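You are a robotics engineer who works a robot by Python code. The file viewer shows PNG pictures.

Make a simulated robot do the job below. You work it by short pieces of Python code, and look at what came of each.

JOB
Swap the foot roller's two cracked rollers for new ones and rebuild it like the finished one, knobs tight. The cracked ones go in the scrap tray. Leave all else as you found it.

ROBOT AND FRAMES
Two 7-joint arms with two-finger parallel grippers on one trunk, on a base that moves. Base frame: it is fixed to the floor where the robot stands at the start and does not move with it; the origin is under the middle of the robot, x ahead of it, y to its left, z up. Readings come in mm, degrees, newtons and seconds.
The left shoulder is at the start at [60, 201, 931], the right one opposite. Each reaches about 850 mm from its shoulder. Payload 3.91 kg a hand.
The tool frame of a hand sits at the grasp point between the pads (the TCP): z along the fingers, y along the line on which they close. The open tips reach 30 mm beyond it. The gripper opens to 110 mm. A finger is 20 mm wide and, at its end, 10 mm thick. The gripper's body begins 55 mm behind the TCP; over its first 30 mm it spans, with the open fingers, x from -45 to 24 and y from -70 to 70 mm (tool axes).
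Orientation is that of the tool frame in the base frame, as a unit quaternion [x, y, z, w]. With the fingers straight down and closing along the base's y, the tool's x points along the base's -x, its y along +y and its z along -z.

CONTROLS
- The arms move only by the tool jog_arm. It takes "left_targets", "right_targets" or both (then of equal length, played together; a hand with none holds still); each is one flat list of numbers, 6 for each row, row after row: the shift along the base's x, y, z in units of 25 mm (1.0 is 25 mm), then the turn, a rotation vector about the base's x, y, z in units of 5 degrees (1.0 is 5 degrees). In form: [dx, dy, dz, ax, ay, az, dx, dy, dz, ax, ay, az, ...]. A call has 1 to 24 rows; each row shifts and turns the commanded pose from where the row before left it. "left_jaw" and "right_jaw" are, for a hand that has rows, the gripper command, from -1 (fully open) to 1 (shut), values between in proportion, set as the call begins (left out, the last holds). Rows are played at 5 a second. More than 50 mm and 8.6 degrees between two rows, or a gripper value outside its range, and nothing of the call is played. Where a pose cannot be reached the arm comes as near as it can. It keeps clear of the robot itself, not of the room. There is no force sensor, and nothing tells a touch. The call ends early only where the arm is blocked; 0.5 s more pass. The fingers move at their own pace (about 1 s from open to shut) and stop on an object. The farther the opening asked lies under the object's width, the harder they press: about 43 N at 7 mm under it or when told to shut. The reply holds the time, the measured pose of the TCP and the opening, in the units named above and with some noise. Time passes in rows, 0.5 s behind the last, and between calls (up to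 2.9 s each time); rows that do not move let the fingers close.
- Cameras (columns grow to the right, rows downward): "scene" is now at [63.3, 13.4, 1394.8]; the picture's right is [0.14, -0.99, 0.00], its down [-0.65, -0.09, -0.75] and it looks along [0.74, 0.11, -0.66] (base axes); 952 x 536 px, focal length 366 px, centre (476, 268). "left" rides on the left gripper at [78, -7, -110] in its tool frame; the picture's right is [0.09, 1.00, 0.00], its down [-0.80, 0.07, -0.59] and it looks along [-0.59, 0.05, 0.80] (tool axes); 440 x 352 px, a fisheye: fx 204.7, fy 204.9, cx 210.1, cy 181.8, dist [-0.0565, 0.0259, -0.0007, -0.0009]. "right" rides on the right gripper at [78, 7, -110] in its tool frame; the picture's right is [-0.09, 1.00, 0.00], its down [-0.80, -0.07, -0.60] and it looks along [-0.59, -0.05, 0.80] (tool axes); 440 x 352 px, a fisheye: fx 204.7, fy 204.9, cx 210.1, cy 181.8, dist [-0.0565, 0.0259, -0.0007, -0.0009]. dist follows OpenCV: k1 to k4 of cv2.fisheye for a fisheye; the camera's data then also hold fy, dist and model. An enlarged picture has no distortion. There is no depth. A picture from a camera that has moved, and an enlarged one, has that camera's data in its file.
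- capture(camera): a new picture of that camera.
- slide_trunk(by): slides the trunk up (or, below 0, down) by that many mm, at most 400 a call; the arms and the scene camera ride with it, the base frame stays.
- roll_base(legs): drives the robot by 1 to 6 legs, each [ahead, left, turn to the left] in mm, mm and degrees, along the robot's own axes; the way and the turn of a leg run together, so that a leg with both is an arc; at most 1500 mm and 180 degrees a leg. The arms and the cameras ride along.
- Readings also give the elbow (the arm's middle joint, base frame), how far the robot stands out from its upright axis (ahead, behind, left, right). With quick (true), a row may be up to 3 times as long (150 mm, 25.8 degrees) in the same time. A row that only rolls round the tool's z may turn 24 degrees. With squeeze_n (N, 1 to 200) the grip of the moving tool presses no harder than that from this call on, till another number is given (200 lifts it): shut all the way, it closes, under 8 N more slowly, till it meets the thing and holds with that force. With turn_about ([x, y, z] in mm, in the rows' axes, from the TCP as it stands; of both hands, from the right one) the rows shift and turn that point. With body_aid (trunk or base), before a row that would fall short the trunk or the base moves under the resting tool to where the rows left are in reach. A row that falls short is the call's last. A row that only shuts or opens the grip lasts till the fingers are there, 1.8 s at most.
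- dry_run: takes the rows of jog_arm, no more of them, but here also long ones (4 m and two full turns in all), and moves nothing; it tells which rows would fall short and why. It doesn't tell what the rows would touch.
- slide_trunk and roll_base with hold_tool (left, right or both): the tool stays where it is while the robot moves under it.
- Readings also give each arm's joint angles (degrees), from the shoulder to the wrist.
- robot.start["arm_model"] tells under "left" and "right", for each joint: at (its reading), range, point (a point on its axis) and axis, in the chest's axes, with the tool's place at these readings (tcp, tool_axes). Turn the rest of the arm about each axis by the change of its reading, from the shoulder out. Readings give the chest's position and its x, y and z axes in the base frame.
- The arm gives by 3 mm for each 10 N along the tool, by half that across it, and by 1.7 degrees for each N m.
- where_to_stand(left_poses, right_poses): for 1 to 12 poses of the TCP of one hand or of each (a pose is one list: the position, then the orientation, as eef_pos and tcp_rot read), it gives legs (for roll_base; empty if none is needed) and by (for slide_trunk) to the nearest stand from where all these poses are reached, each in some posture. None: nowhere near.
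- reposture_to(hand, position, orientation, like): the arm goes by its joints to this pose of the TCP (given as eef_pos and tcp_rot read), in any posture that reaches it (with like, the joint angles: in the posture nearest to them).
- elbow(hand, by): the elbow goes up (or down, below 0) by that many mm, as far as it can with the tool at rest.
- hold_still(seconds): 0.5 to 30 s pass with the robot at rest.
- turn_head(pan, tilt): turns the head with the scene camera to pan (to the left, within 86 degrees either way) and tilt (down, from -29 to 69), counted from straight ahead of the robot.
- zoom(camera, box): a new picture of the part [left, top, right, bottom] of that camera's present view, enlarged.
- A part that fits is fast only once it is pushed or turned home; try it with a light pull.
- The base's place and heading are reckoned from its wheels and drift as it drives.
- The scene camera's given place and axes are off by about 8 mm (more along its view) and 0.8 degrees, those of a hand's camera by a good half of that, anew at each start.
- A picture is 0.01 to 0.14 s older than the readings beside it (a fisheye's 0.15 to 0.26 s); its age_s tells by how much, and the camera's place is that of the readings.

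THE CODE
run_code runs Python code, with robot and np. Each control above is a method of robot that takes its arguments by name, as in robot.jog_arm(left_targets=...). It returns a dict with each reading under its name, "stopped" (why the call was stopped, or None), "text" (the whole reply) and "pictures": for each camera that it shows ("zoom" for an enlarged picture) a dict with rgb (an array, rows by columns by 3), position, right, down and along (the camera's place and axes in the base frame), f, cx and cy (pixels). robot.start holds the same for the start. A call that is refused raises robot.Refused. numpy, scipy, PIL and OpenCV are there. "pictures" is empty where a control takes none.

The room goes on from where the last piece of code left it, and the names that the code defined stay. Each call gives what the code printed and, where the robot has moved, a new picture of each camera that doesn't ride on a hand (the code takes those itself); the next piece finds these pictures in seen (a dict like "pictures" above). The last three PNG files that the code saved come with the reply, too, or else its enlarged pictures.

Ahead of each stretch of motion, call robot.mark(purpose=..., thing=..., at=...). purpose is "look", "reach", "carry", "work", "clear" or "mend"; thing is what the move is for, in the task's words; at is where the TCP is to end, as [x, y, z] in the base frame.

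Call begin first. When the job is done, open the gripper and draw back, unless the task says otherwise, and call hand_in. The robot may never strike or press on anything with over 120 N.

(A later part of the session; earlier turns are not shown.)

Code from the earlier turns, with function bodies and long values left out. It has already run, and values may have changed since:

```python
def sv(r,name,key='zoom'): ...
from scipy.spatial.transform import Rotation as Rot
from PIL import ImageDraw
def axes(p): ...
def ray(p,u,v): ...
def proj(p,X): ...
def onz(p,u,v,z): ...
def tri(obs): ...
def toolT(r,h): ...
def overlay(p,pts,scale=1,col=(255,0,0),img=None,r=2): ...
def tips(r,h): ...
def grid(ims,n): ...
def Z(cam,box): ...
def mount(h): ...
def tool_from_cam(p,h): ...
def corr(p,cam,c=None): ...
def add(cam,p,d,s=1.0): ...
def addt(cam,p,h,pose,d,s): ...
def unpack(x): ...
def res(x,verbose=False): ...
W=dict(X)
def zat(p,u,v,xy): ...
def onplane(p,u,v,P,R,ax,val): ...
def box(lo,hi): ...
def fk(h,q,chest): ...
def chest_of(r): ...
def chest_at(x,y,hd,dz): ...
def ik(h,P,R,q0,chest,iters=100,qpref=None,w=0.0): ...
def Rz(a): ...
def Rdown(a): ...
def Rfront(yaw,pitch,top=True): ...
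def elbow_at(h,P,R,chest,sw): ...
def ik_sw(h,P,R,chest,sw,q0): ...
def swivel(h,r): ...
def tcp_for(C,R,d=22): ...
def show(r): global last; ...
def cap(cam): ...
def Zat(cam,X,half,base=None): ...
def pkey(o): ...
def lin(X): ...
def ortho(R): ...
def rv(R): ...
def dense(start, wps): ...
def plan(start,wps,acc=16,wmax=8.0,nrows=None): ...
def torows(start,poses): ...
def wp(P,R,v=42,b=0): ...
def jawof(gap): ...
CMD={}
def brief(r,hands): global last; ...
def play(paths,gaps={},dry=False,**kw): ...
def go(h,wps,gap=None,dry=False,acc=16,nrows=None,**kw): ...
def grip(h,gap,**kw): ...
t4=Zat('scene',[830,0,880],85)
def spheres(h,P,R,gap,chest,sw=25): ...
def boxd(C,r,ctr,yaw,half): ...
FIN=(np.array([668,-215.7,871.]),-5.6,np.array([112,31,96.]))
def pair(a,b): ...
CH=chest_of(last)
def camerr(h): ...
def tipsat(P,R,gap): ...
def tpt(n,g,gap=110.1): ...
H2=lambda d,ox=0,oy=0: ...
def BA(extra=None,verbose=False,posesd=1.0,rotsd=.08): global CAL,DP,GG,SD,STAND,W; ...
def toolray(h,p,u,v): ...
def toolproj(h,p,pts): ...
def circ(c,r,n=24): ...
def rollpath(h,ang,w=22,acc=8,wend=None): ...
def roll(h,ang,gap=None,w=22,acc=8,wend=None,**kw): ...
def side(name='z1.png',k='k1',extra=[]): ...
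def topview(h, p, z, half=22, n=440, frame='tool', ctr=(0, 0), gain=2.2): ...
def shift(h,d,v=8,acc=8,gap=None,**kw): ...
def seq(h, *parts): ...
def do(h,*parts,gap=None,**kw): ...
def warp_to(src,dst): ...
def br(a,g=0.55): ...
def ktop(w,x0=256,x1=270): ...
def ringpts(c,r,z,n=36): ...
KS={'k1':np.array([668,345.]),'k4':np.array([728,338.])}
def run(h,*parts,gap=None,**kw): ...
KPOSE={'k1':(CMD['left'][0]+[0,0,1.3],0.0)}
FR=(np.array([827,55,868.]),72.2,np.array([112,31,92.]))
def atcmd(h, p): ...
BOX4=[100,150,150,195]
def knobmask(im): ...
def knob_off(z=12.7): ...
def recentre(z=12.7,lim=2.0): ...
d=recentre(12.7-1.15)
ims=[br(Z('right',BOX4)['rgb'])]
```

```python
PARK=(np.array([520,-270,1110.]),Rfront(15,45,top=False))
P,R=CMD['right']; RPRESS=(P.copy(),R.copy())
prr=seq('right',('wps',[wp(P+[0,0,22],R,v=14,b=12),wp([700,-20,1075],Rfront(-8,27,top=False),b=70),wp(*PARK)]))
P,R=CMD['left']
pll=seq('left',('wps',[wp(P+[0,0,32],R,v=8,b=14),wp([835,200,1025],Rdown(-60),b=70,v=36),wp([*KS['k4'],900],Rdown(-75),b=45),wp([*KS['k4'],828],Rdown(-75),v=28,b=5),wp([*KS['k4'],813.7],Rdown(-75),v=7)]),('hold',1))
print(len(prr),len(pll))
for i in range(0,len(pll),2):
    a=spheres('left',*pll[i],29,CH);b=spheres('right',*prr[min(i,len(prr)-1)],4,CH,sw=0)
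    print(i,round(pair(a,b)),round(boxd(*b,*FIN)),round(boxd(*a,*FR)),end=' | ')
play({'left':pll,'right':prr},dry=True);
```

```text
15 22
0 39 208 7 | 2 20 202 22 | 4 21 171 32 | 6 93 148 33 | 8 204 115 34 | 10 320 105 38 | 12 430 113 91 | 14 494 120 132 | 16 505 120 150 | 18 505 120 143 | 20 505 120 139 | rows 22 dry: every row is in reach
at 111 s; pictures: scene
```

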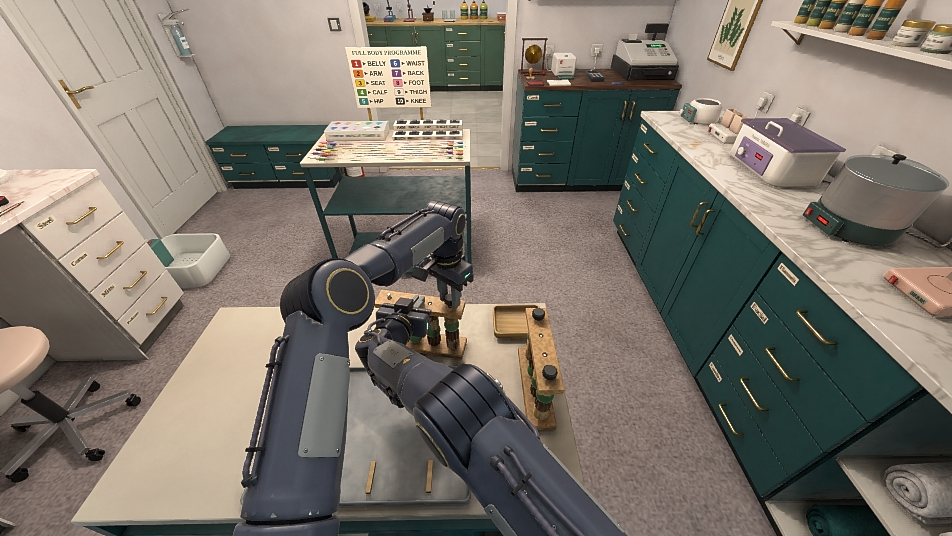

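```python
P,R=CMD['right']
prr=seq('right',('wps',[wp(P+[0,0,14],R,v=12,b=7),wp([720,25,1000],Rfront(-13,22,top=False),b=45),wp([620,-110,1090],Rfront(2,34,top=False),b=70),wp(*PARK)]))
m=np.array([[pair(spheres('left',*pll[i],29,CH),spheres('right',*prr[min(i,len(prr)-1)],4,CH,sw=0)),boxd(*spheres('right',*prr[min(i,len(prr)-1)],4,CH,sw=0),*FIN)] for i in range(len(pll))]); print(m.min(0))
assert m.min(0)[0]>27 and m.min(0)[1]>50
assert 'every row' in play({'left':pll,'right':prr},dry=True)['text']
robot.mark(purpose='carry',thing='right knob to the work tray, the steadying hand drawing back',at=[728,338,814])
play({'left':pll,'right':prr})
camerr('left')
t8=Zat('scene',[830,50,880],80); overlay(corr(t8,'scene'),[W[k] for k in('h2','h3','bNR','bFR','b4','wbNR','bNL')],r=2).save('z1.png')
w1=Z('left',[130,90,310,240]); br(w1['rgb']).save('z2.png')
```

```text
[ 30.3  105.67]
rows 22 dry: every row is in reach
t=116.5 left pos [728.2 337.3 816.6] err [ 0.2 -0.7  2.9] roterr [ 0.27 -0.21  0.27] gap 28.6 q [45, 59, 19, 69, -44, 50, -69] elb [488, 357, 1223] chestz 1129.9
t=116.5 right pos [ 519.9 -271.1 1111.1] err [-0.1 -1.1  1.1] roterr [ 0.39  0.35 -0.14] gap 3.7 q [-41, 7, -38, 127, -145, -11, 117] elb [135, -320, 1455] chestz 1129.9
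left cam-cmd [-0.01 -1.08  2.89] [ 0.28 -0.12  0.01]
at 117 s; pictures: scene, z1.png, z2.png
```

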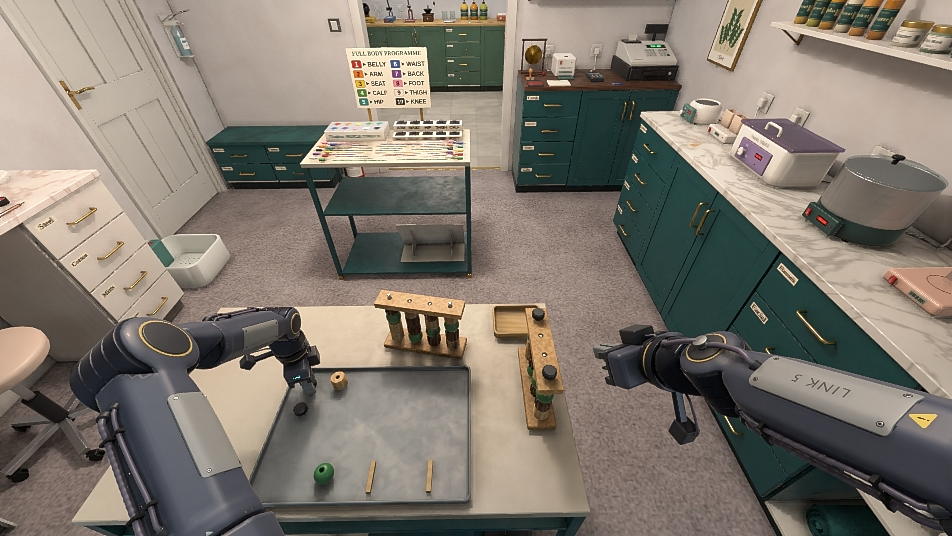

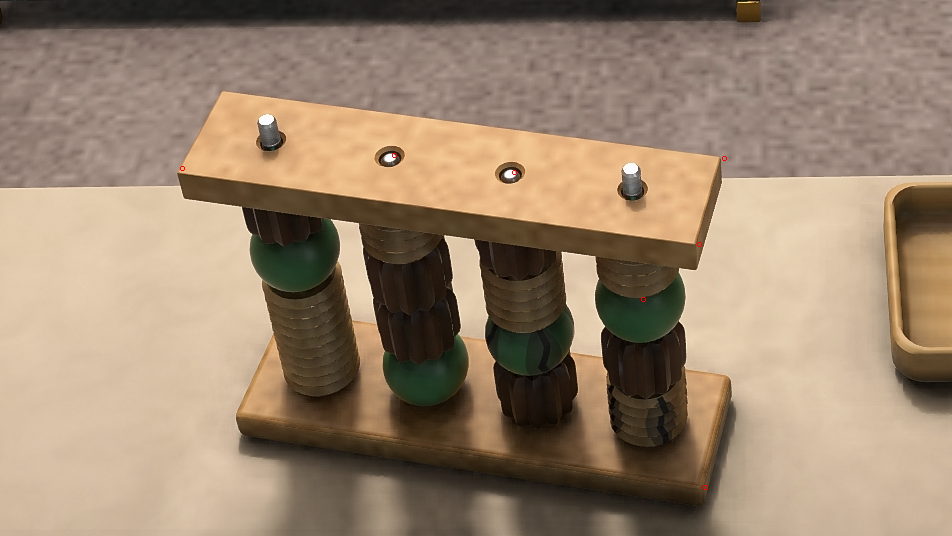

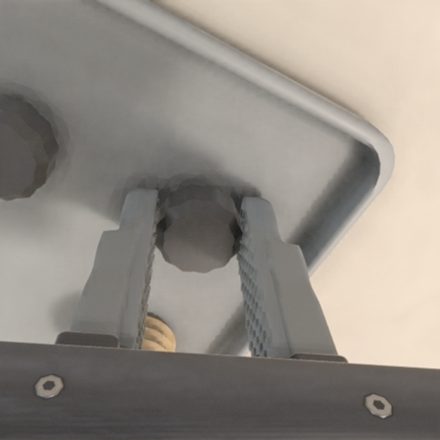

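```python
KPOSE['k4']=(CMD['left'][0]+[0,0,2.3],-75.0)
c8=corr(t8,'scene')
Hs=np.array([onz(c8,u,v,947) for u,v in[(271,140),(389.5,156.5),(510,173),(632,190)]]); print(Hs,[onz(c8,u,v,959) for u,v in[(267,119),(631,168)]])
BC=Hs.mean(0); ROW=np.degrees(np.arctan2(*(Hs[0]-Hs[3])[[1,0]])); print(BC,ROW)
P,R=CMD['left']
robot.mark(purpose='reach',thing='top bar of the foot roller',at=[828,54,962])
wps=[wp(P+[0,0,50],R,v=28,b=25),wp([780,225,1015],Rdown(-92),b=70),wp([BC[0],BC[1],1010],Rdown(ROW-180),v=36)]
pth=seq('left',('hold',1),('wps',wps),('hold',1)); print([round(boxd(*spheres('left',P_,R_,70,CH),*FR)) for P_,R_ in pth])
run('left',('hold',1),('wps',wps),('hold',1),gap=68)
camerr('left')
w1=atcmd('left',Z('left',[120,40,300,230]))
overlay(corr(w1,'left'),list(Hs),2).save('z1.png')
topview('left',w1,947,half=90,n=900,frame='world',ctr=BC[:2]+[10,30],gain=1).save('z2.png')
```

```text
[[851.3  128.98 947.  ]
 [835.85  79.27 947.  ]
 [820.57  29.56 947.  ]
 [805.18 -19.93 947.  ]] [array([851.68, 128.76, 959.  ]), array([806.06, -20.19, 959.  ])]
[828.22  54.47 947.  ] 72.79416770516552
[139, 142, 147, 144, 124, 107, 91, 62, 33, 22, 22, 21, 20, 20, 21, 21]
rows 16 dry: every row is in reach
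t=121.4 left pos [ 828.3   55.6 1008.7] err [ 0.08  1.13 -1.3 ] roterr [-0.09 -0.07  0.21] gap 67.6 q [10, 65, 29, 39, -46, 84, -82] elb [543, 186, 1249] chestz 1130.8
left cam-cmd [-0.42  0.91 -1.64] [ 0.01 -0.11  0.21]
at 121 s; pictures: scene, z1.png, z2.png
```

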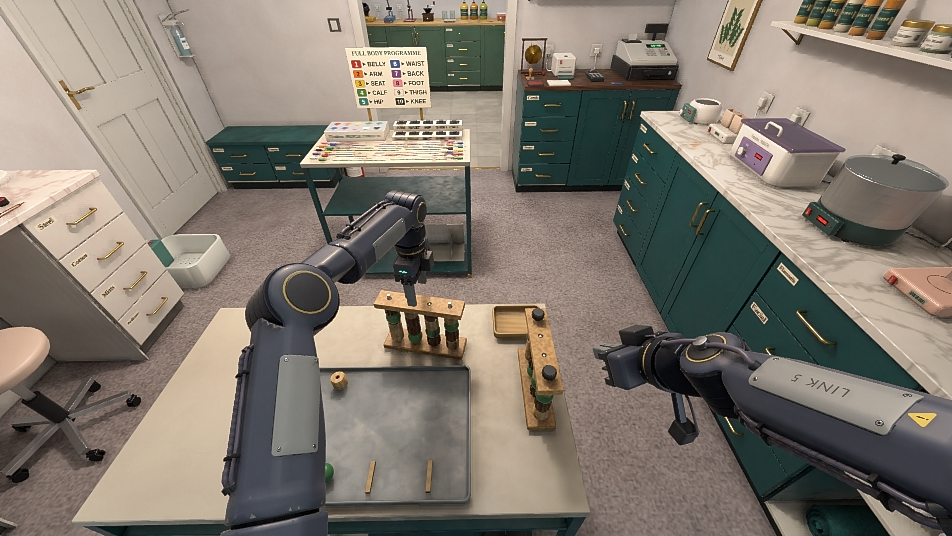

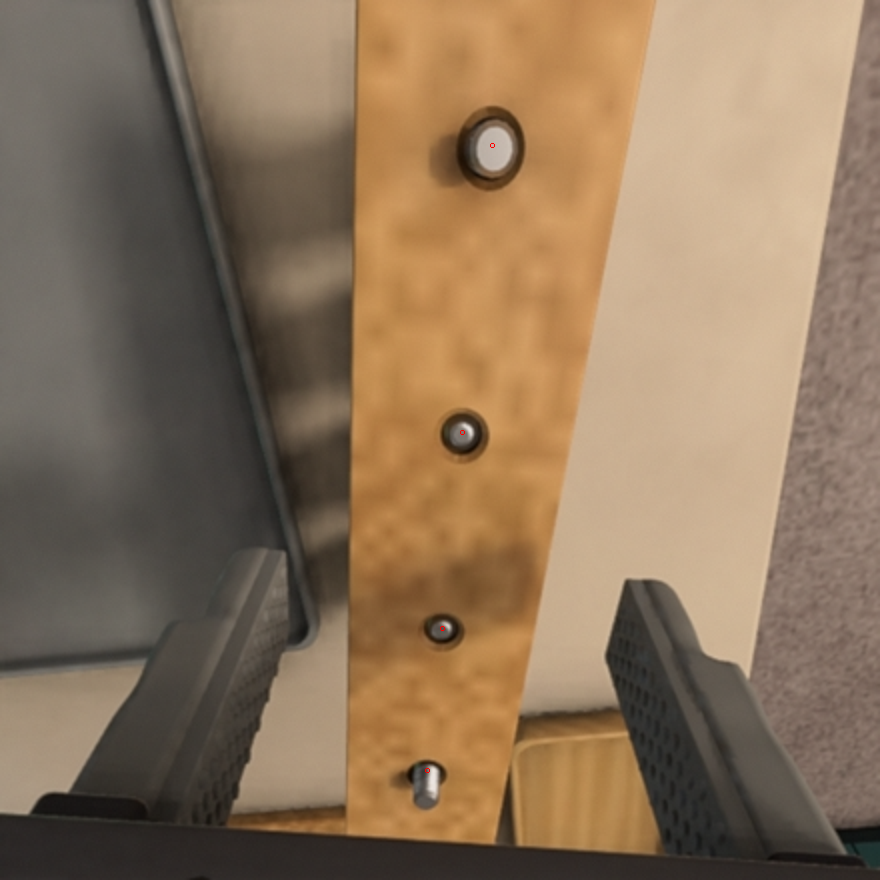

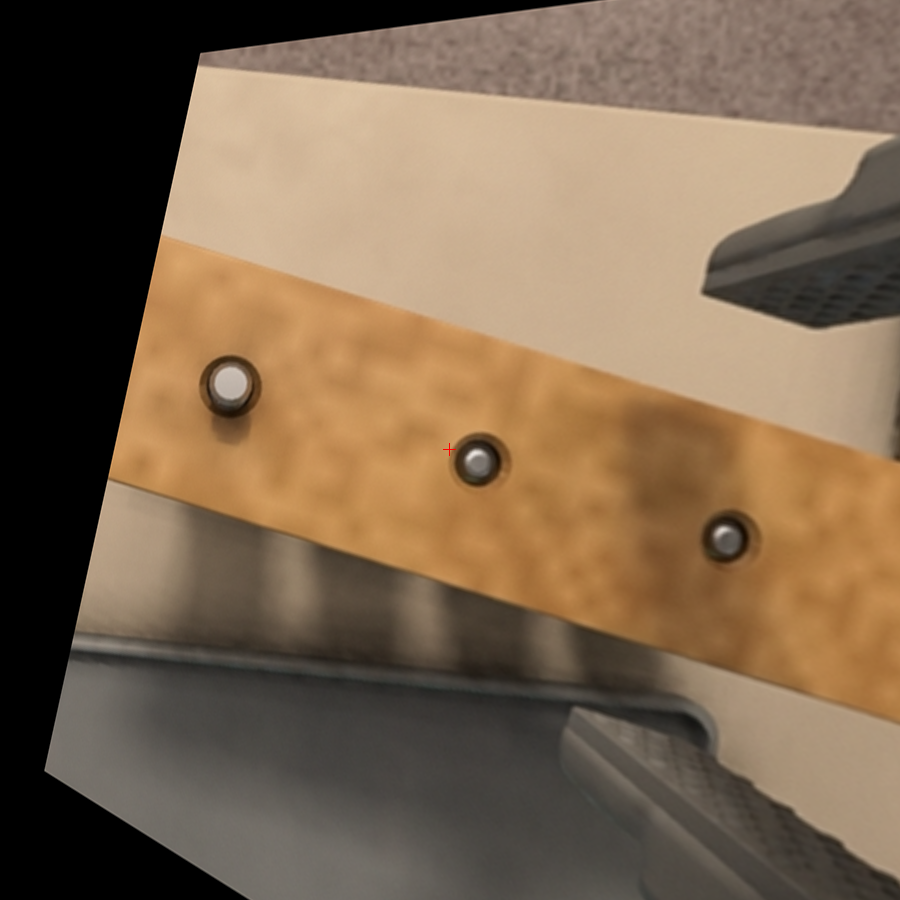

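```python
do('left',('wps',[wp([BC[0],BC[1],963.2],CMD['left'][1],v=20)],8))
BARPOSE=(CMD['left'][0].copy(),CMD['left'][1].copy())
do('left',('hold',1),gap=0,squeeze_n=35)
camerr('left'); BARREF=atcmd('left',Z('left',[120,20,300,230]))
robot.mark(purpose='carry',thing='top bar to its rests in the work tray',at=[493,108,821])
do('left',('wps',[wp(CMD['left'][0]+[0,0,42],CMD['left'][1],v=10)],4))
camerr('left'); w1=atcmd('left',Z('left',[120,20,300,230]))
t9=Zat('scene',[830,50,900],80)
grid([overlay(BARREF,[]),overlay(w1,[])],2).save('z1.png'); overlay(corr(t9,'scene'),[W['wbNR']]).save('z2.png')
```

```text
t=122.6 left pos [828.3  53.8 962.9] err [ 0.08 -0.67 -0.3 ] roterr [-0.09 -0.07  0.28] gap 67.6 q [11, 68, 27, 41, -47, 79, -81] elb [551, 189, 1229] chestz 1130.8
t=123.8 left pos [828.1  53.7 963.2] err [-0.12 -0.77  0.  ] roterr [0.18 0.14 0.37] gap 49.4 q [11, 68, 27, 40, -46, 79, -81] elb [552, 185, 1232] chestz 1130.8
left cam-cmd [ 0.56 -2.12 -0.59] [0.22 0.01 0.29]
t=125.5 left pos [ 829.8   53.4 1003.9] err [ 1.58 -1.07 -1.3 ] roterr [0.18 0.14 0.37] gap 49.4 q [9, 65, 28, 38, -45, 84, -82] elb [544, 184, 1246] chestz 1130.8
left cam-cmd [ 1.81  0.64 -0.43] [0.05 0.14 0.36]
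at 125 s; pictures: scene, z1.png, z2.png
```

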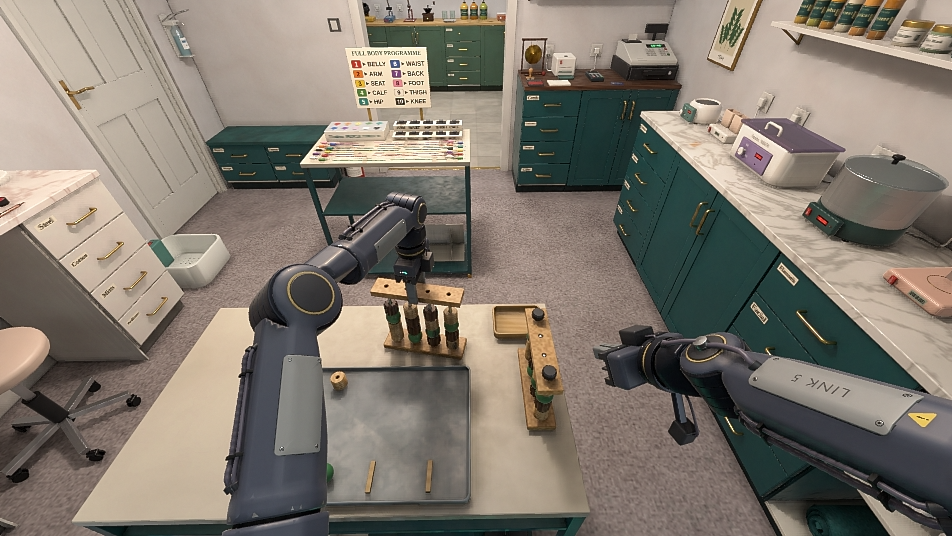

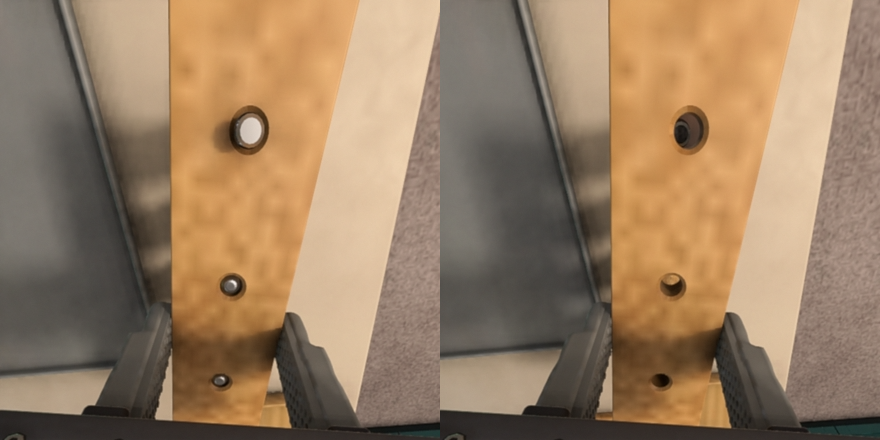

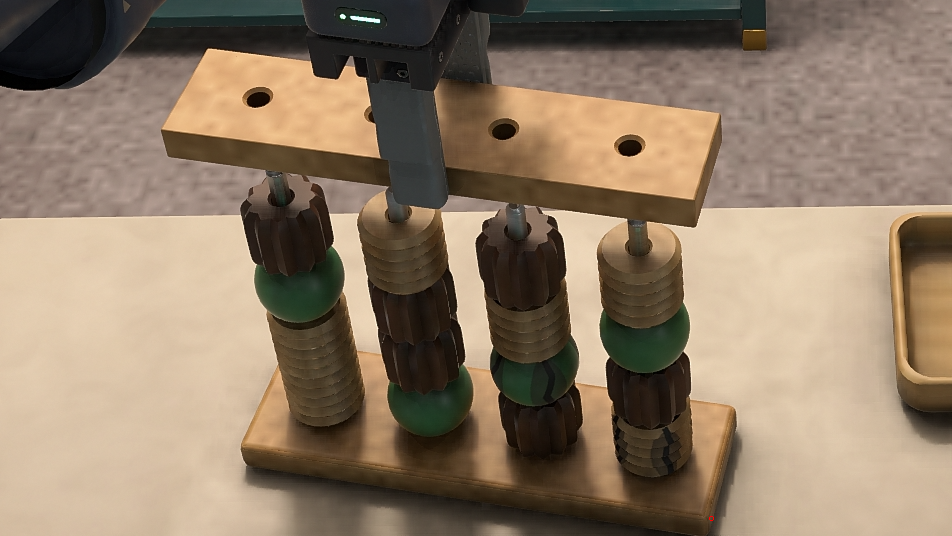

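```python
RC=(W['sLn']+W['sLf']+W['sRn']+W['sRf'])/4; e=(W['sLn']+W['sLf']-W['sRn']-W['sRf']); RA=np.degrees(np.arctan2(e[1],e[0]))-180; print(RC,RA)
P,R=CMD['left']
wps=[wp([735,72,1012],Rdown(-104),b=50),wp([RC[0],RC[1],885],Rdown(RA),b=50),wp([RC[0],RC[1],834],Rdown(RA),v=25,b=4),wp([RC[0],RC[1],820.3],Rdown(RA),v=6)]
run('left',('wps',wps,12),('hold',1))
camerr('left')
t9=Zat('scene',[493,108,800],110); overlay(t9,[]).save('z1.png')
t10=Zat('scene',[830,50,900],70); overlay(corr(t10,'scene'),[np.r_[h[:2],z] for h,z in zip(Hs,(959,945,945,959))]).save('z2.png')
```

```text
[493.5  107.92 790.19] -95.47603962415336
rows 17 dry: every row is in reach
t=128.9 left pos [493.4 107.2 823.3] err [-0.1  -0.72  3.  ] roterr [0.   0.   0.05] gap 49.4 q [14, 50, 5, 127, -92, 23, 0] elb [503, 233, 1316] chestz 1131.1
left cam-cmd [ 1.88 -0.71  1.89] [ 0.01 -0.06  0.03]
at 129 s; pictures: scene, z1.png, z2.png
```

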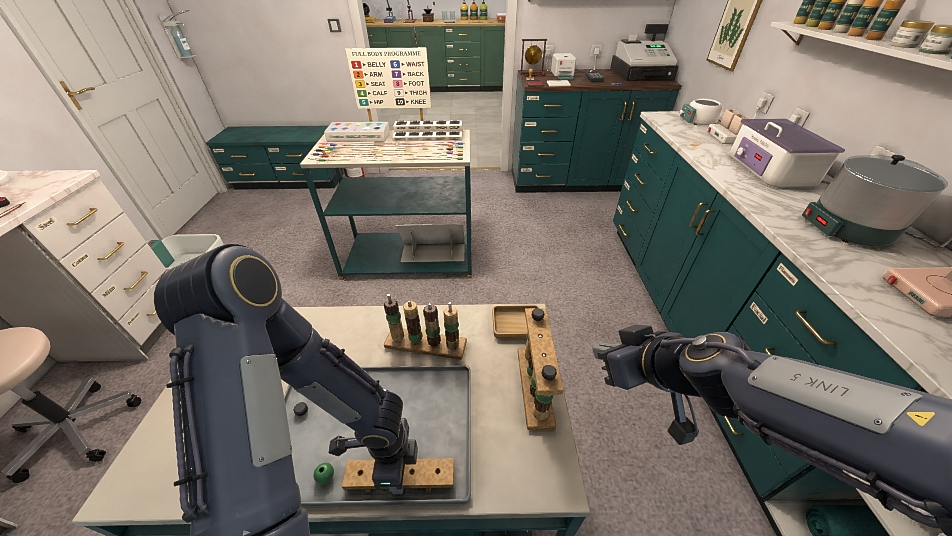

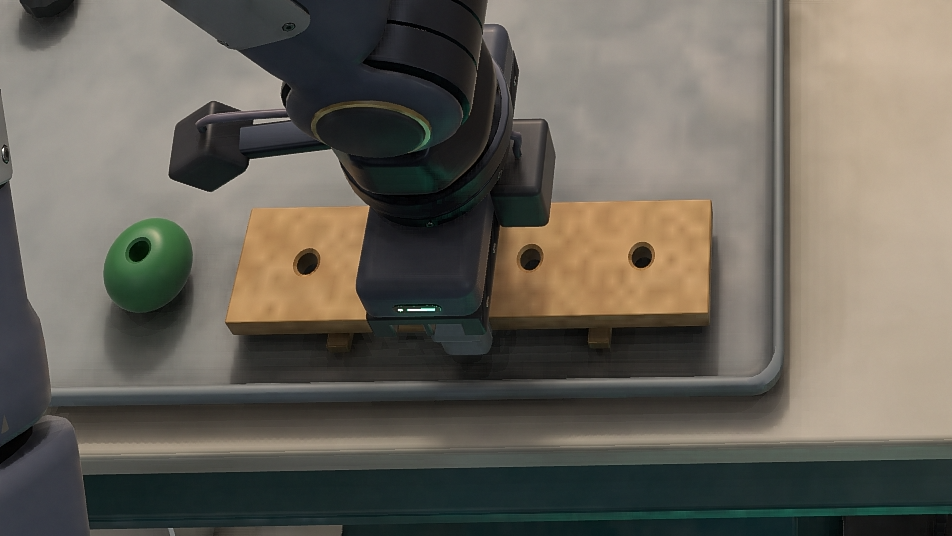

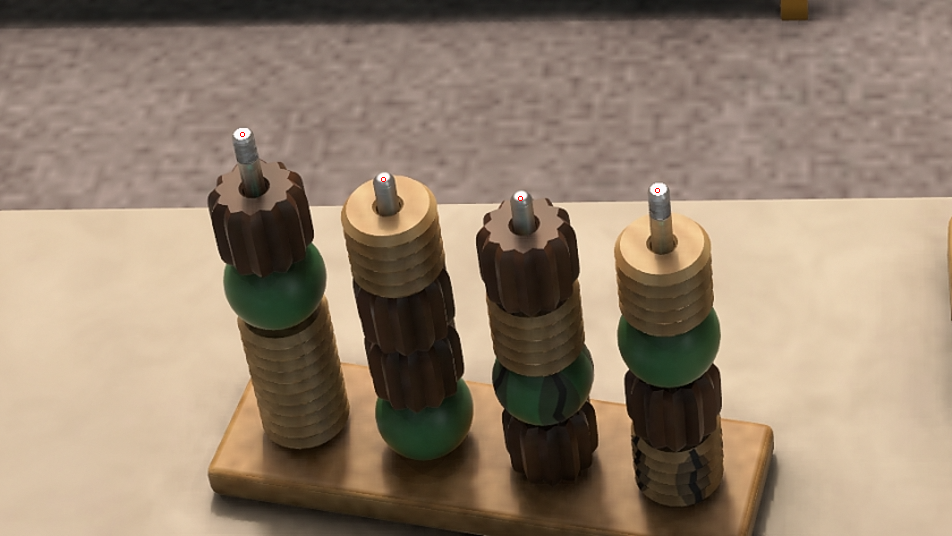

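```python
RESTPOSE=(CMD['left'][0]+[0,0,2.2],CMD['left'][1].copy())
c10=corr(t10,'scene')
print([zat(c10,u,v,h)[2].round(1) for (u,v),h in zip([(255,184),(389,205),(523,226),(662,243)],Hs)],[zat(c10,u,v,h)[2].round(1) for (u,v),h in zip([(275,277),(424,410),(544,372),(669,336)],Hs)])
RODS={i+1:Hs[i][:2].copy() for i in range(4)}; TIP={1:959,2:946,3:946,4:959}
NRM=ROW-90; RF=Rfront(NRM,30)
def tcp(C,R=None):
    R=RF if R is None else R
    return np.array(C,float)+[0,0,1.5]-22*R[:,2]
Pst=tcp([*RODS[4],914.3])-RF[:,2]*75
P0=CMD['left'][0]+[30,0,130]; R0_=CMD['left'][1]
q0,_,_=ik_sw('left',P0,R0_,CH,28,last['left_joint angles']); print(q0)
for sw in (30,45,60):
    q1,d,E=ik_sw('left',Pst,RF,CH,sw,[20,60,20,100,10,-40,130]); print(sw,q1,d,E)
    o=[]
    for t in np.linspace(0,1,9):
        T,A,pts,_=fk('left',q0+t*(q1-q0),CH); s=spheres('left',T,A,60,CH,sw=35); o.append((T.round().astype(int).tolist(),round(boxd(*s,*FR)),round((s[0][:,2]-s[1]).min())))
    print(o)
```

```text
[np.float64(932.6), np.float64(931.5), np.float64(930.6), np.float64(931.8)] [np.float64(881.4), np.float64(813.1), np.float64(847.9), np.float64(880.4)]
[ 16.42  27.44  17.26 124.78 -48.03  39.02 -41.47]
30 [ 10.58  48.19  12.67 114.87  14.43 -45.29 141.51] 350.5598381228923 [ 497.44  219.78 1326.87]
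[([524, 108, 950], 222, 920), ([536, 63, 944], 206, 912), ([555, 24, 945], 191, 907), ([581, -6, 949], 171, 905), ([610, -26, 954], 124, 907), ([643, -35, 960], 78, 912), ([674, -32, 963], 42, 920), ([703, -18, 965], 24, 930), ([725, 5, 964], 21, 942)]
45 [ 25.17  52.71  30.87 114.87  18.84 -49.08 124.36] 350.5598381228923 [ 507.37  275.99 1284.23]
[([524, 108, 950], 222, 920), ([535, 56, 945], 204, 912), ([553, 12, 947], 187, 908), ([579, -23, 955], 165, 910), ([610, -44, 964], 131, 916), ([644, -51, 972], 84, 924), ([677, -44, 975], 42, 932), ([705, -25, 973], 23, 939), ([725, 5, 964], 21, 942)]
60 [ 36.53  60.26  46.05 114.87  21.44 -53.63 108.59] 350.5598381228923 [ 510.94  320.44 1228.66]
[([524, 108, 950], 222, 920), ([532, 49, 943], 203, 910), ([549, -2, 947], 185, 907), ([575, -41, 958], 164, 912), ([608, -64, 971], 144, 922), ([644, -69, 981], 97, 932), ([679, -57, 984], 49, 941), ([708, -31, 979], 22, 946), ([725, 5, 964], 21, 942)]
at 129 s; pictures: none, as the robot has not moved
```

```python
Pst=tcp([*RODS[4],914.8])-RF[:,2]*88
P0=CMD['left'][0]+[35,-5,125]
q0,_,_=ik_sw('left',P0,R0_,CH,28,last['left_joint angles']); q1,d,E=ik_sw('left',Pst,RF,CH,40,[20,60,20,100,10,-40,130]); print(q1)
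print([round(boxd(*spheres('left',*fk('left',q0+t*(q1-q0),CH)[:2],60,CH,sw=35),*FIN)) for t in np.linspace(0,1,9)])
robot.mark(purpose='reach',thing='top roller of the right rod',at=tcp([*RODS[4],914.8]).round().tolist())
P,R=CMD['left']
run('left',('hold',1),('wps',[wp(P+[0,0,40],R,v=25,b=20),wp(P0,R)]),gap=66)
r=robot.reposture_to(hand='left',position=Pst.tolist(),orientation=Rot.from_matrix(RF).as_quat().tolist(),like=q1.tolist())
CMD['left']=(Pst.copy(),RF.copy()); brief(r,['left']); camerr('left')
w1=atcmd('left',Z('left',[110,40,330,230]))
overlay(corr(w1,'left'),[np.r_[RODS[i],TIP[i]] for i in RODS]+circ([*RODS[4],931.6],15),2,r=1).save('z1.png')
```

```text
[ 21.21  49.13  25.93 117.44  18.04 -48.61 129.95]
[238, 205, 144, 106, 93, 105, 111, 122, 152]
rows 7 dry: every row is in reach
t=131.8 left pos [526.4 102.5 945.8] err [-2.1  -0.42  0.5 ] roterr [0.   0.   0.05] gap 65.5 q [19, 30, 22, 124, -52, 40, -37] elb [421, 274, 1388] chestz 1130.8
t=135.9 left pos [714.4   8.4 971.7] err [0.22 0.15 0.4 ] roterr [ 0.15  0.16 -0.25] gap 65.5 q [21, 49, 26, 118, 18, -48, 130] elb [498, 264, 1310] chestz 1131.0
left cam-cmd [ 2.17  0.84 -1.17] [ 0.23  0.37 -0.3 ]
at 136 s; pictures: scene, z1.png
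```

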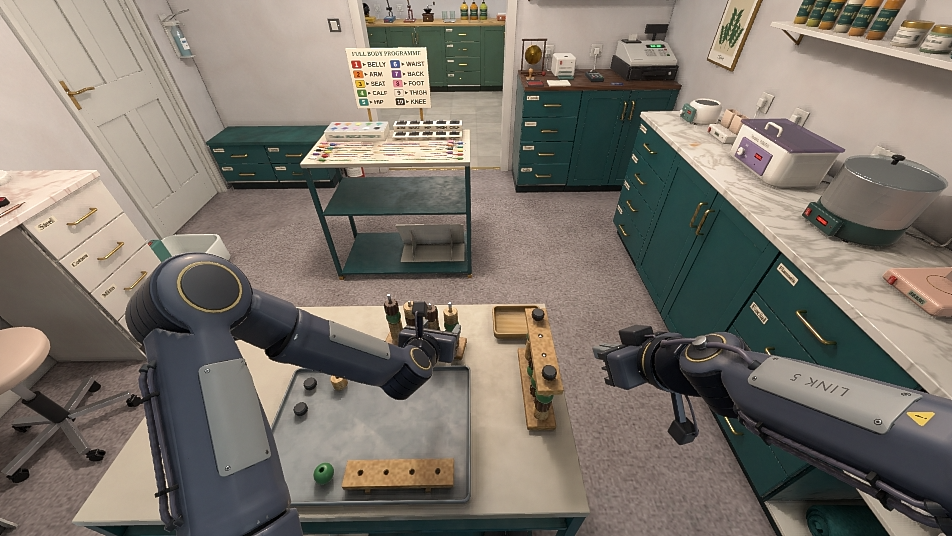

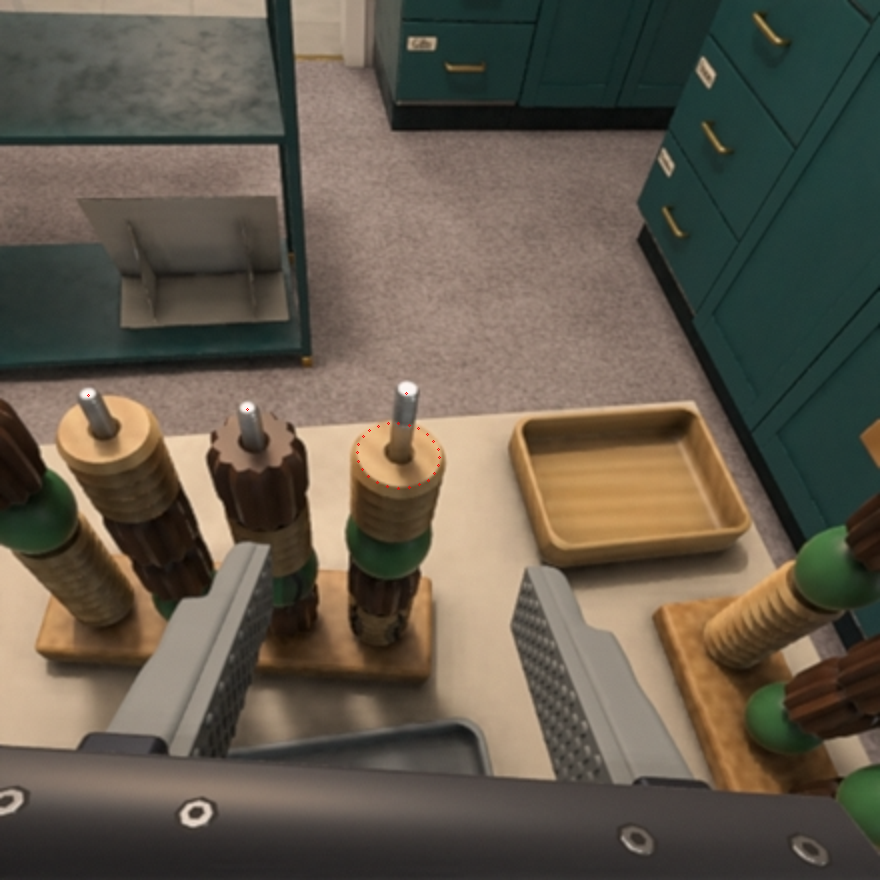

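```python
cw1=corr(w1,'left')
SC=np.array([onz(cw1,u/2,v/2,802) for u,v in[(511,412),(699,403),(752,527),(548,560)]]); print(SC,SC.mean(0),[tri([(cw1,511/2,412/2),(corr(t4,'scene'),753,197)])])
ZL={4:[811.2,844.8,880.0,915.0],3:[811.2,846.3,881.2,914.6]}
def rodview(rod,ztop,name='z1.png',extra=[],half=45,fingers=42.5):
    C=np.r_[RODS[rod],ztop]; b=atcmd('left',cap('left')); u,v=proj(corr(b,'left'),C)[0]
    w=atcmd('left',Z('left',[u-60,max(v-60,0),u+60,min(v+60,352)]))
    im=topview('left',w,ztop,half=half,n=540,frame='world',ctr=RODS[rod],gain=1.25); d=ImageDraw.Draw(im); s=540/(2*half)
    def px(Q): return (269.5-(Q[1]-C[1])*s,269.5-(Q[0]-C[0])*s)
    for k in RODS:
        for r_ in (15,18):
            for Q in circ(np.r_[RODS[k],ztop],r_,36): x,y=px(Q); d.ellipse([x-.8,y-.8,x+.8,y+.8],fill=(255,0,0))
    for sg in(-1,1):
        d.polygon([px(C+Rz(NRM)@[a,sg*b_,0]) for a,b_ in[(12,fingers/2),(12,fingers/2+10),(-20,fingers/2+10),(-20,fingers/2)]],outline=(0,255,255))
    grid([im,overlay(corr(w,'left'),[np.r_[RODS[k],TIP[k]] for k in RODS],540/440)]+extra,2+len(extra)).save(name); return w
G=tcp([*RODS[4],ZL[4][3]])
do('left',('wps',[wp(G-RF[:,2]*30,RF,v=22)],8),('hold',1),gap=42.5)
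camerr('left'); w1=rodview(4,931.7)
```

```text
[[ 939.96 -149.51  802.  ]
 [ 923.71 -290.64  802.  ]
 [ 816.42 -274.97  802.  ]
 [ 820.49 -131.77  802.  ]] [ 875.14 -211.72  802.  ] [(array([ 932.75, -145.93,  806.12]), array([2.41, 2.41]))]
t=137.3 left pos [763.9  -5.8 940.8] err [ 1.73  0.81 -1.7 ] roterr [0.23 0.15 0.06] gap 42.9 q [19, 57, 24, 106, 17, -44, 128] elb [522, 248, 1278] chestz 1131.0
left cam-cmd [ 1.6  -0.48 -1.62] [0.29 0.17 0.15]
at 137 s; pictures: scene, z1.png
```

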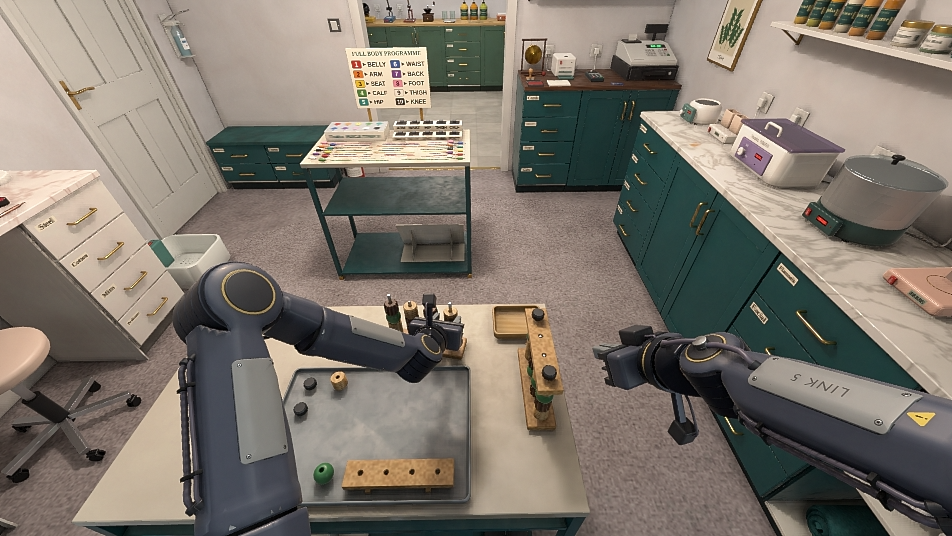

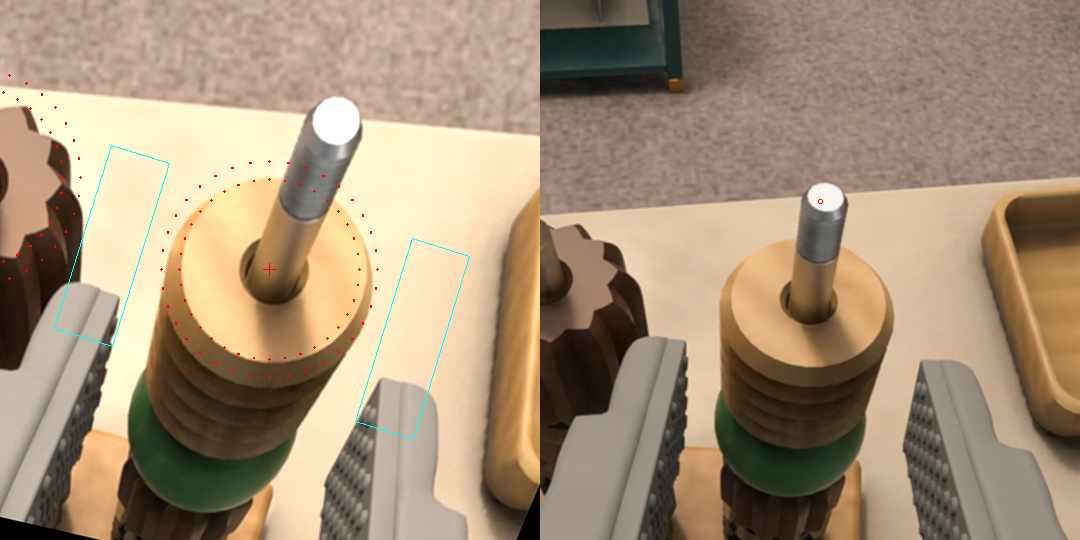

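```python
for k in RODS: RODS[k]=RODS[k]+[-0.1,-0.85]
G=tcp([*RODS[4],ZL[4][3]])
do('left',('wps',[wp(G,RF,v=14)],8))
do('left',('hold',1),gap=0,squeeze_n=20)
camerr('left')
def handview(h_half=16.75,half=30,n=420):
    # level view of the held roller's top face; cross = where the hole should be
    w=atcmd('left',Z('left',[160,100,265,205])); P,R=CMD['left']; C=P+22*R[:,2]-[0,0,1.5]
    im=topview('left',w,C[2]+h_half,half=half,n=n,frame='world',ctr=C[:2],gain=1.3); d=ImageDraw.Draw(im); s=n/(2*half); c=(n-1)/2
    for r_ in (5.9,15):
        for a in np.linspace(0,2*np.pi,24,endpoint=False): x,y=c+r_*s*np.cos(a),c+r_*s*np.sin(a); d.ellipse([x-.8,y-.8,x+.8,y+.8],fill=(255,0,0))
    return im,w
i1,_=handview()
robot.mark(purpose='carry',thing='ribbed roller from the right rod to the work tray',at=tcp([634,12,799]).round().tolist())
do('left',('wps',[wp(tcp([*RODS[4],992]),RF,v=22)],8))
camerr('left'); i2,w2=handview()
grid([i1,i2,overlay(Z('left',[110,40,330,230]),[],420/440)],3).save('z1.png')
```

```text
t=138.6 left pos [788.4 -14.9 927.4] err [ 1.52  0.24 -0.1 ] roterr [ 0.13  0.16 -0.  ] gap 42.9 q [19, 60, 23, 99, 17, -42, 127] elb [533, 237, 1258] chestz 1131.1
t=140.8 left pos [788.3 -14.8 928.5] err [1.42 0.34 1.  ] roterr [0.23 0.15 0.06] gap 33.6 q [19, 60, 24, 99, 17, -42, 127] elb [532, 241, 1257] chestz 1131.1
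left cam-cmd [ 2.56 -0.92 -0.09] [0.05 0.03 0.07]
t=142.5 left pos [ 786.6  -16.6 1004. ] err [-0.28 -1.46 -0.5 ] roterr [0.12 0.06 0.01] gap 33.6 q [14, 48, 23, 102, 29, -36, 122] elb [500, 236, 1320] chestz 1130.2
left cam-cmd [ 0.64 -0.06 -1.5 ] [ 0.14  0.1  -0.08]
at 142 s; pictures: scene, z1.png
```

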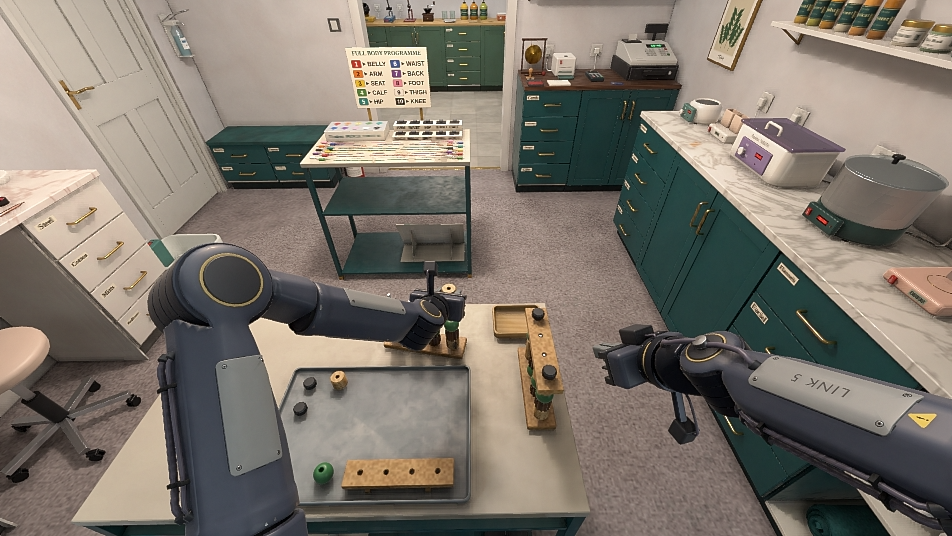

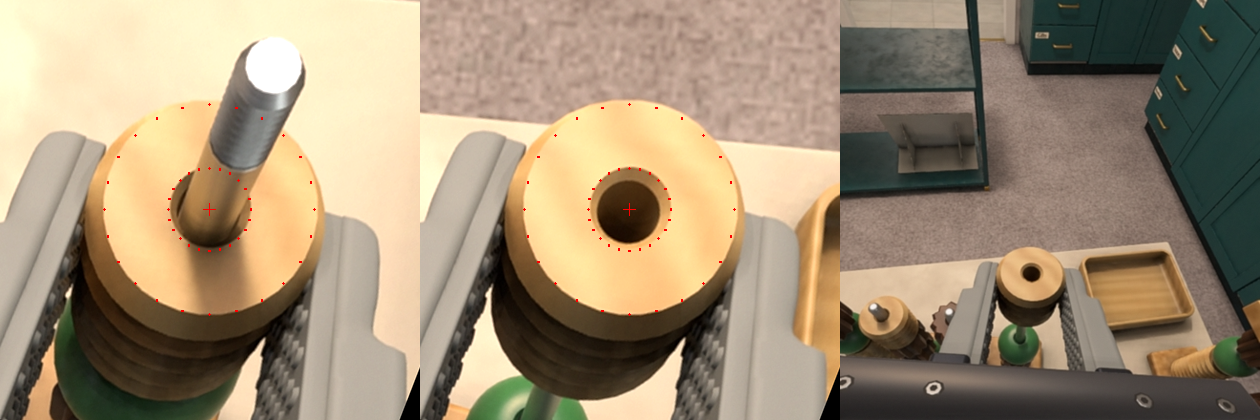

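```python
SPOT={'4_4':(636,14),'4_3':(654,71),'4_2':(672,128),'3_4':(689,185),'3_3':(640,262)}
back=-Rz(NRM)[:,0]
def to_tray_wps(rod,spot,zc,zhi):
    return [wp(tcp([*RODS[rod],zhi])+back*62+[0,0,2],RF,b=35),wp(tcp([*spot,zc+60]),RF,b=40),wp(tcp([*spot,zc+9]),RF,v=26,b=3),wp(tcp([*spot,zc]),RF,v=6)]
run('left',('wps',to_tray_wps(4,SPOT['4_4'],799.3,992),12),('hold',1))
camerr('left'); i2,w2=handview()
def rz(X,half=35): return overlay(Zat('right',X,half),[],420/440)
grid([i2,rz([*SPOT['4_4'],800],22)],2).save('z1.png')
```

```text
rows 13 dry: every row is in reach
t=145.2 left pos [615.5  18.6 813. ] err [-2.3  -1.04  1.2 ] roterr [ 0.09 -0.09  0.  ] gap 33.6 q [26, 78, 15, 121, -5, -77, 139] elb [555, 247, 1150] chestz 1132.4
left cam-cmd [0.21 0.12 0.28] [ 0.08 -0.18 -0.09]
at 145 s; pictures: scene, z1.png
```

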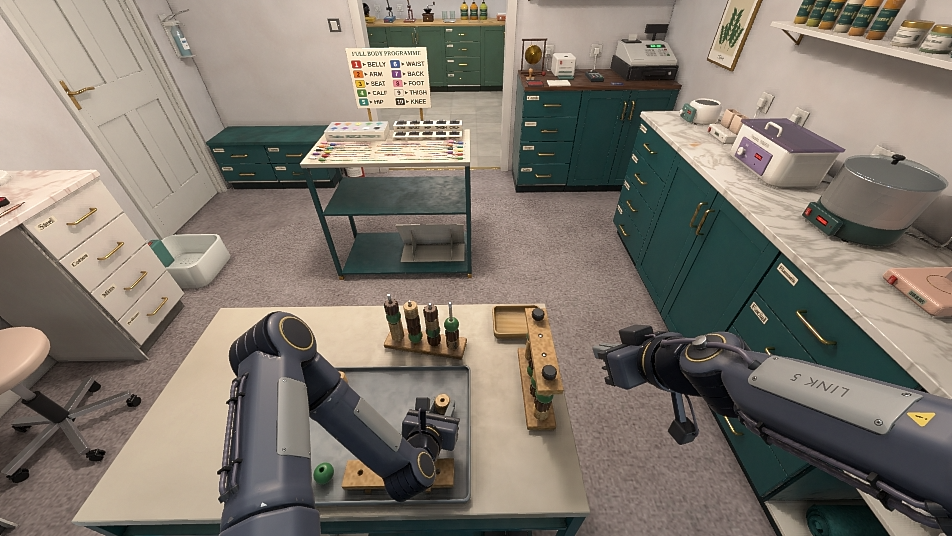

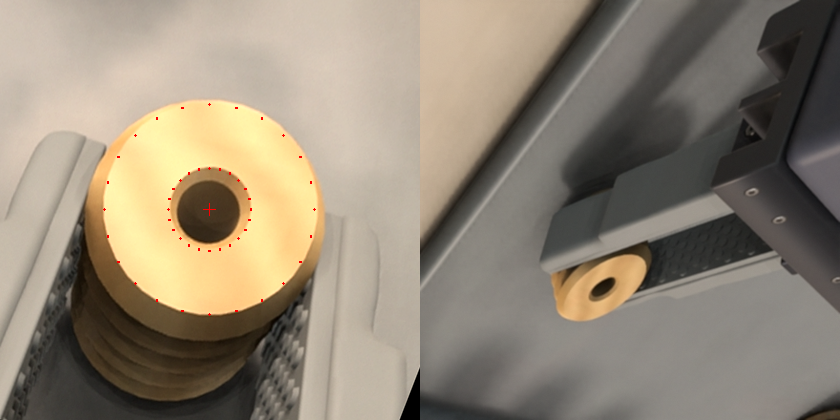

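```python
STACK={1:['r','r','g','d'],2:['g','d','d','r'],3:['d','g','r','d'],4:['r','d','g']}
HT={'r':33.6,'d':33.6,'g':36.8}; RAD={'r':17.4,'d':17.8,'g':19.2}
LOOSE={'newr':(W['rhole'][:2],'r'),'newg':(W['gball'][:2],'g')}
def cyls(skip=()):
    o=[]
    for k,s in STACK.items():
        z=794.4
        for i,t in enumerate(s): o.append((f'{k}_{i+1}@rod',*RODS[k],RAD[t],z,z+HT[t])); z+=HT[t]
        o.append((f'rod{k}',*RODS[k],4,794,TIP[k]))
    for n,(xy,t) in LOOSE.items(): o.append((n,*xy,RAD[t],783,783+HT[t]))
    for n,xy in KS.items(): o.append((n,xy[0]-(3 if n=='k1' else 0),xy[1],15,783,804))
    return [c for c in o if c[0] not in skip]
def fine(P,R,gap):
    s=[]
    for sy in(-1,1):
        for z in (28,22,16,10,4): s+=[((x,sy*(gap/2+y),z),2) for x in(-8,0,8) for y in (2,8)]
        for z in (-1,-8,-16,-26,-38,-50): s+=[((x,sy*(gap/2+y),z),2) for x in(-8,0,8) for y in (2,13)]
    s+=[((x,y,z),3) for x in(-21,21) for y in np.linspace(-54,54,9) for z in(-58,-80,-102)]+[((-42,y,z),3) for y in(-16,0,16) for z in(-58,-78,-98)]
    return P+np.array([c for c,_ in s])@R.T,np.array([r for _,r in s],float)
BOXES={'fin':FIN,'bar':(np.r_[RC[:2],798],RA+180,np.array([110,25,8.])),'floor':(np.array([600,200,733.]),0,np.array([900,900,50.])),'board':(np.r_[BC[:2],785],ROW,np.array([110,30.5,9.6]))}
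def clear(pth,gap,held=None,skip=(),sw=40,start=None):
    best={}; prev=start or CMD['left']; cy=cyls(skip)
    for P1,R1 in pth:
        for t in (0.33,0.66,1):
            P=prev[0]+t*(P1-prev[0]); R=R1
            C,r=fine(P,R,gap); C2,r2=spheres('left',P,R,gap,CH,sw); C=np.vstack([C,C2[-12:]]); r=np.r_[r,r2[-12:]]
            if held:
                c=P+22*R[:,2]; ex=np.array([c+[12*np.cos(a),12*np.sin(a),dz] for a in np.arange(8)*np.pi/4 for dz in(-13.5,9)]); C=np.vstack([C,ex]); r=np.r_[r,[5.]*16]
            for n,x,y,rr,z0,z1 in cy:
                dr=np.hypot(C[:,0]-x,C[:,1]-y)-rr; dz=np.maximum(z0-C[:,2],C[:,2]-z1)
                d=(np.hypot(np.maximum(dr,0),np.maximum(dz,0))+np.minimum(np.maximum(dr,dz),0)-r).min(); best[n]=min(best.get(n,1e9),d)
            for n,b in BOXES.items():
                if n not in skip: best[n]=min(best.get(n,1e9),boxd(C,r,*b))
        prev=(P1,R1)
    return [(n,round(float(v),1)) for n,v in sorted(best.items(),key=lambda x:x[1])[:6]]
LOOSE['4_4']=(np.array(SPOT['4_4']),'r'); PUT={'4_4':CMD['left'][0]+[0,0,0.5]}
def to_rod_wps(rod,lev,stop=0):
    P,R=CMD['left']; G=tcp([*RODS[rod],ZL[rod][lev-1]])
    return [wp(P+[0,0,48],R,v=24,b=22),wp(G-RF[:,2]*62+[0,0,4],RF,b=22),wp(G-RF[:,2]*34,RF,v=24),wp(G-RF[:,2]*stop,RF,v=14)]
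wps=to_rod_wps(4,3); pth=seq('left',('hold',1),('wps',wps,12)); print(len(pth),clear(pth,44))
```

```text
12 [('3_3@rod', 2.4), ('4_3@rod', 2.8), ('3_4@rod', 3.4), ('4_4', 4.6), ('3_2@rod', 5.3), ('floor', 5.9)]
at 145 s; pictures: none, as the robot has not moved
```

```python
robot.mark(purpose='reach',thing='green roller on the right rod',at=tcp([*RODS[4],880]).round().tolist())
run('left',('hold',1),('wps',wps,12),gap=43.8)
camerr('left'); i1,_=handview(18.4)
t=Zat('scene',[700,20,830],100)
grid([i1,overlay(Z('left',[110,40,330,230]),[],420/440),overlay(corr(t,'scene'),[np.r_[SPOT['4_4'],816.6]],420/536)],3).save('z1.png')
```

```text
rows 12 dry: every row is in reach
t=148.5 left pos [786.1 -16.2 891.9] err [-0.78 -1.06 -0.6 ] roterr [ 0.09 -0.09  0.  ] gap 43.8 q [19, 65, 21, 97, 12, -44, 131] elb [543, 230, 1227] chestz 1129.7
left cam-cmd [ 0.33 -0.96 -2.59] [ 0.12 -0.12 -0.04]
at 148 s; pictures: scene, z1.png
```

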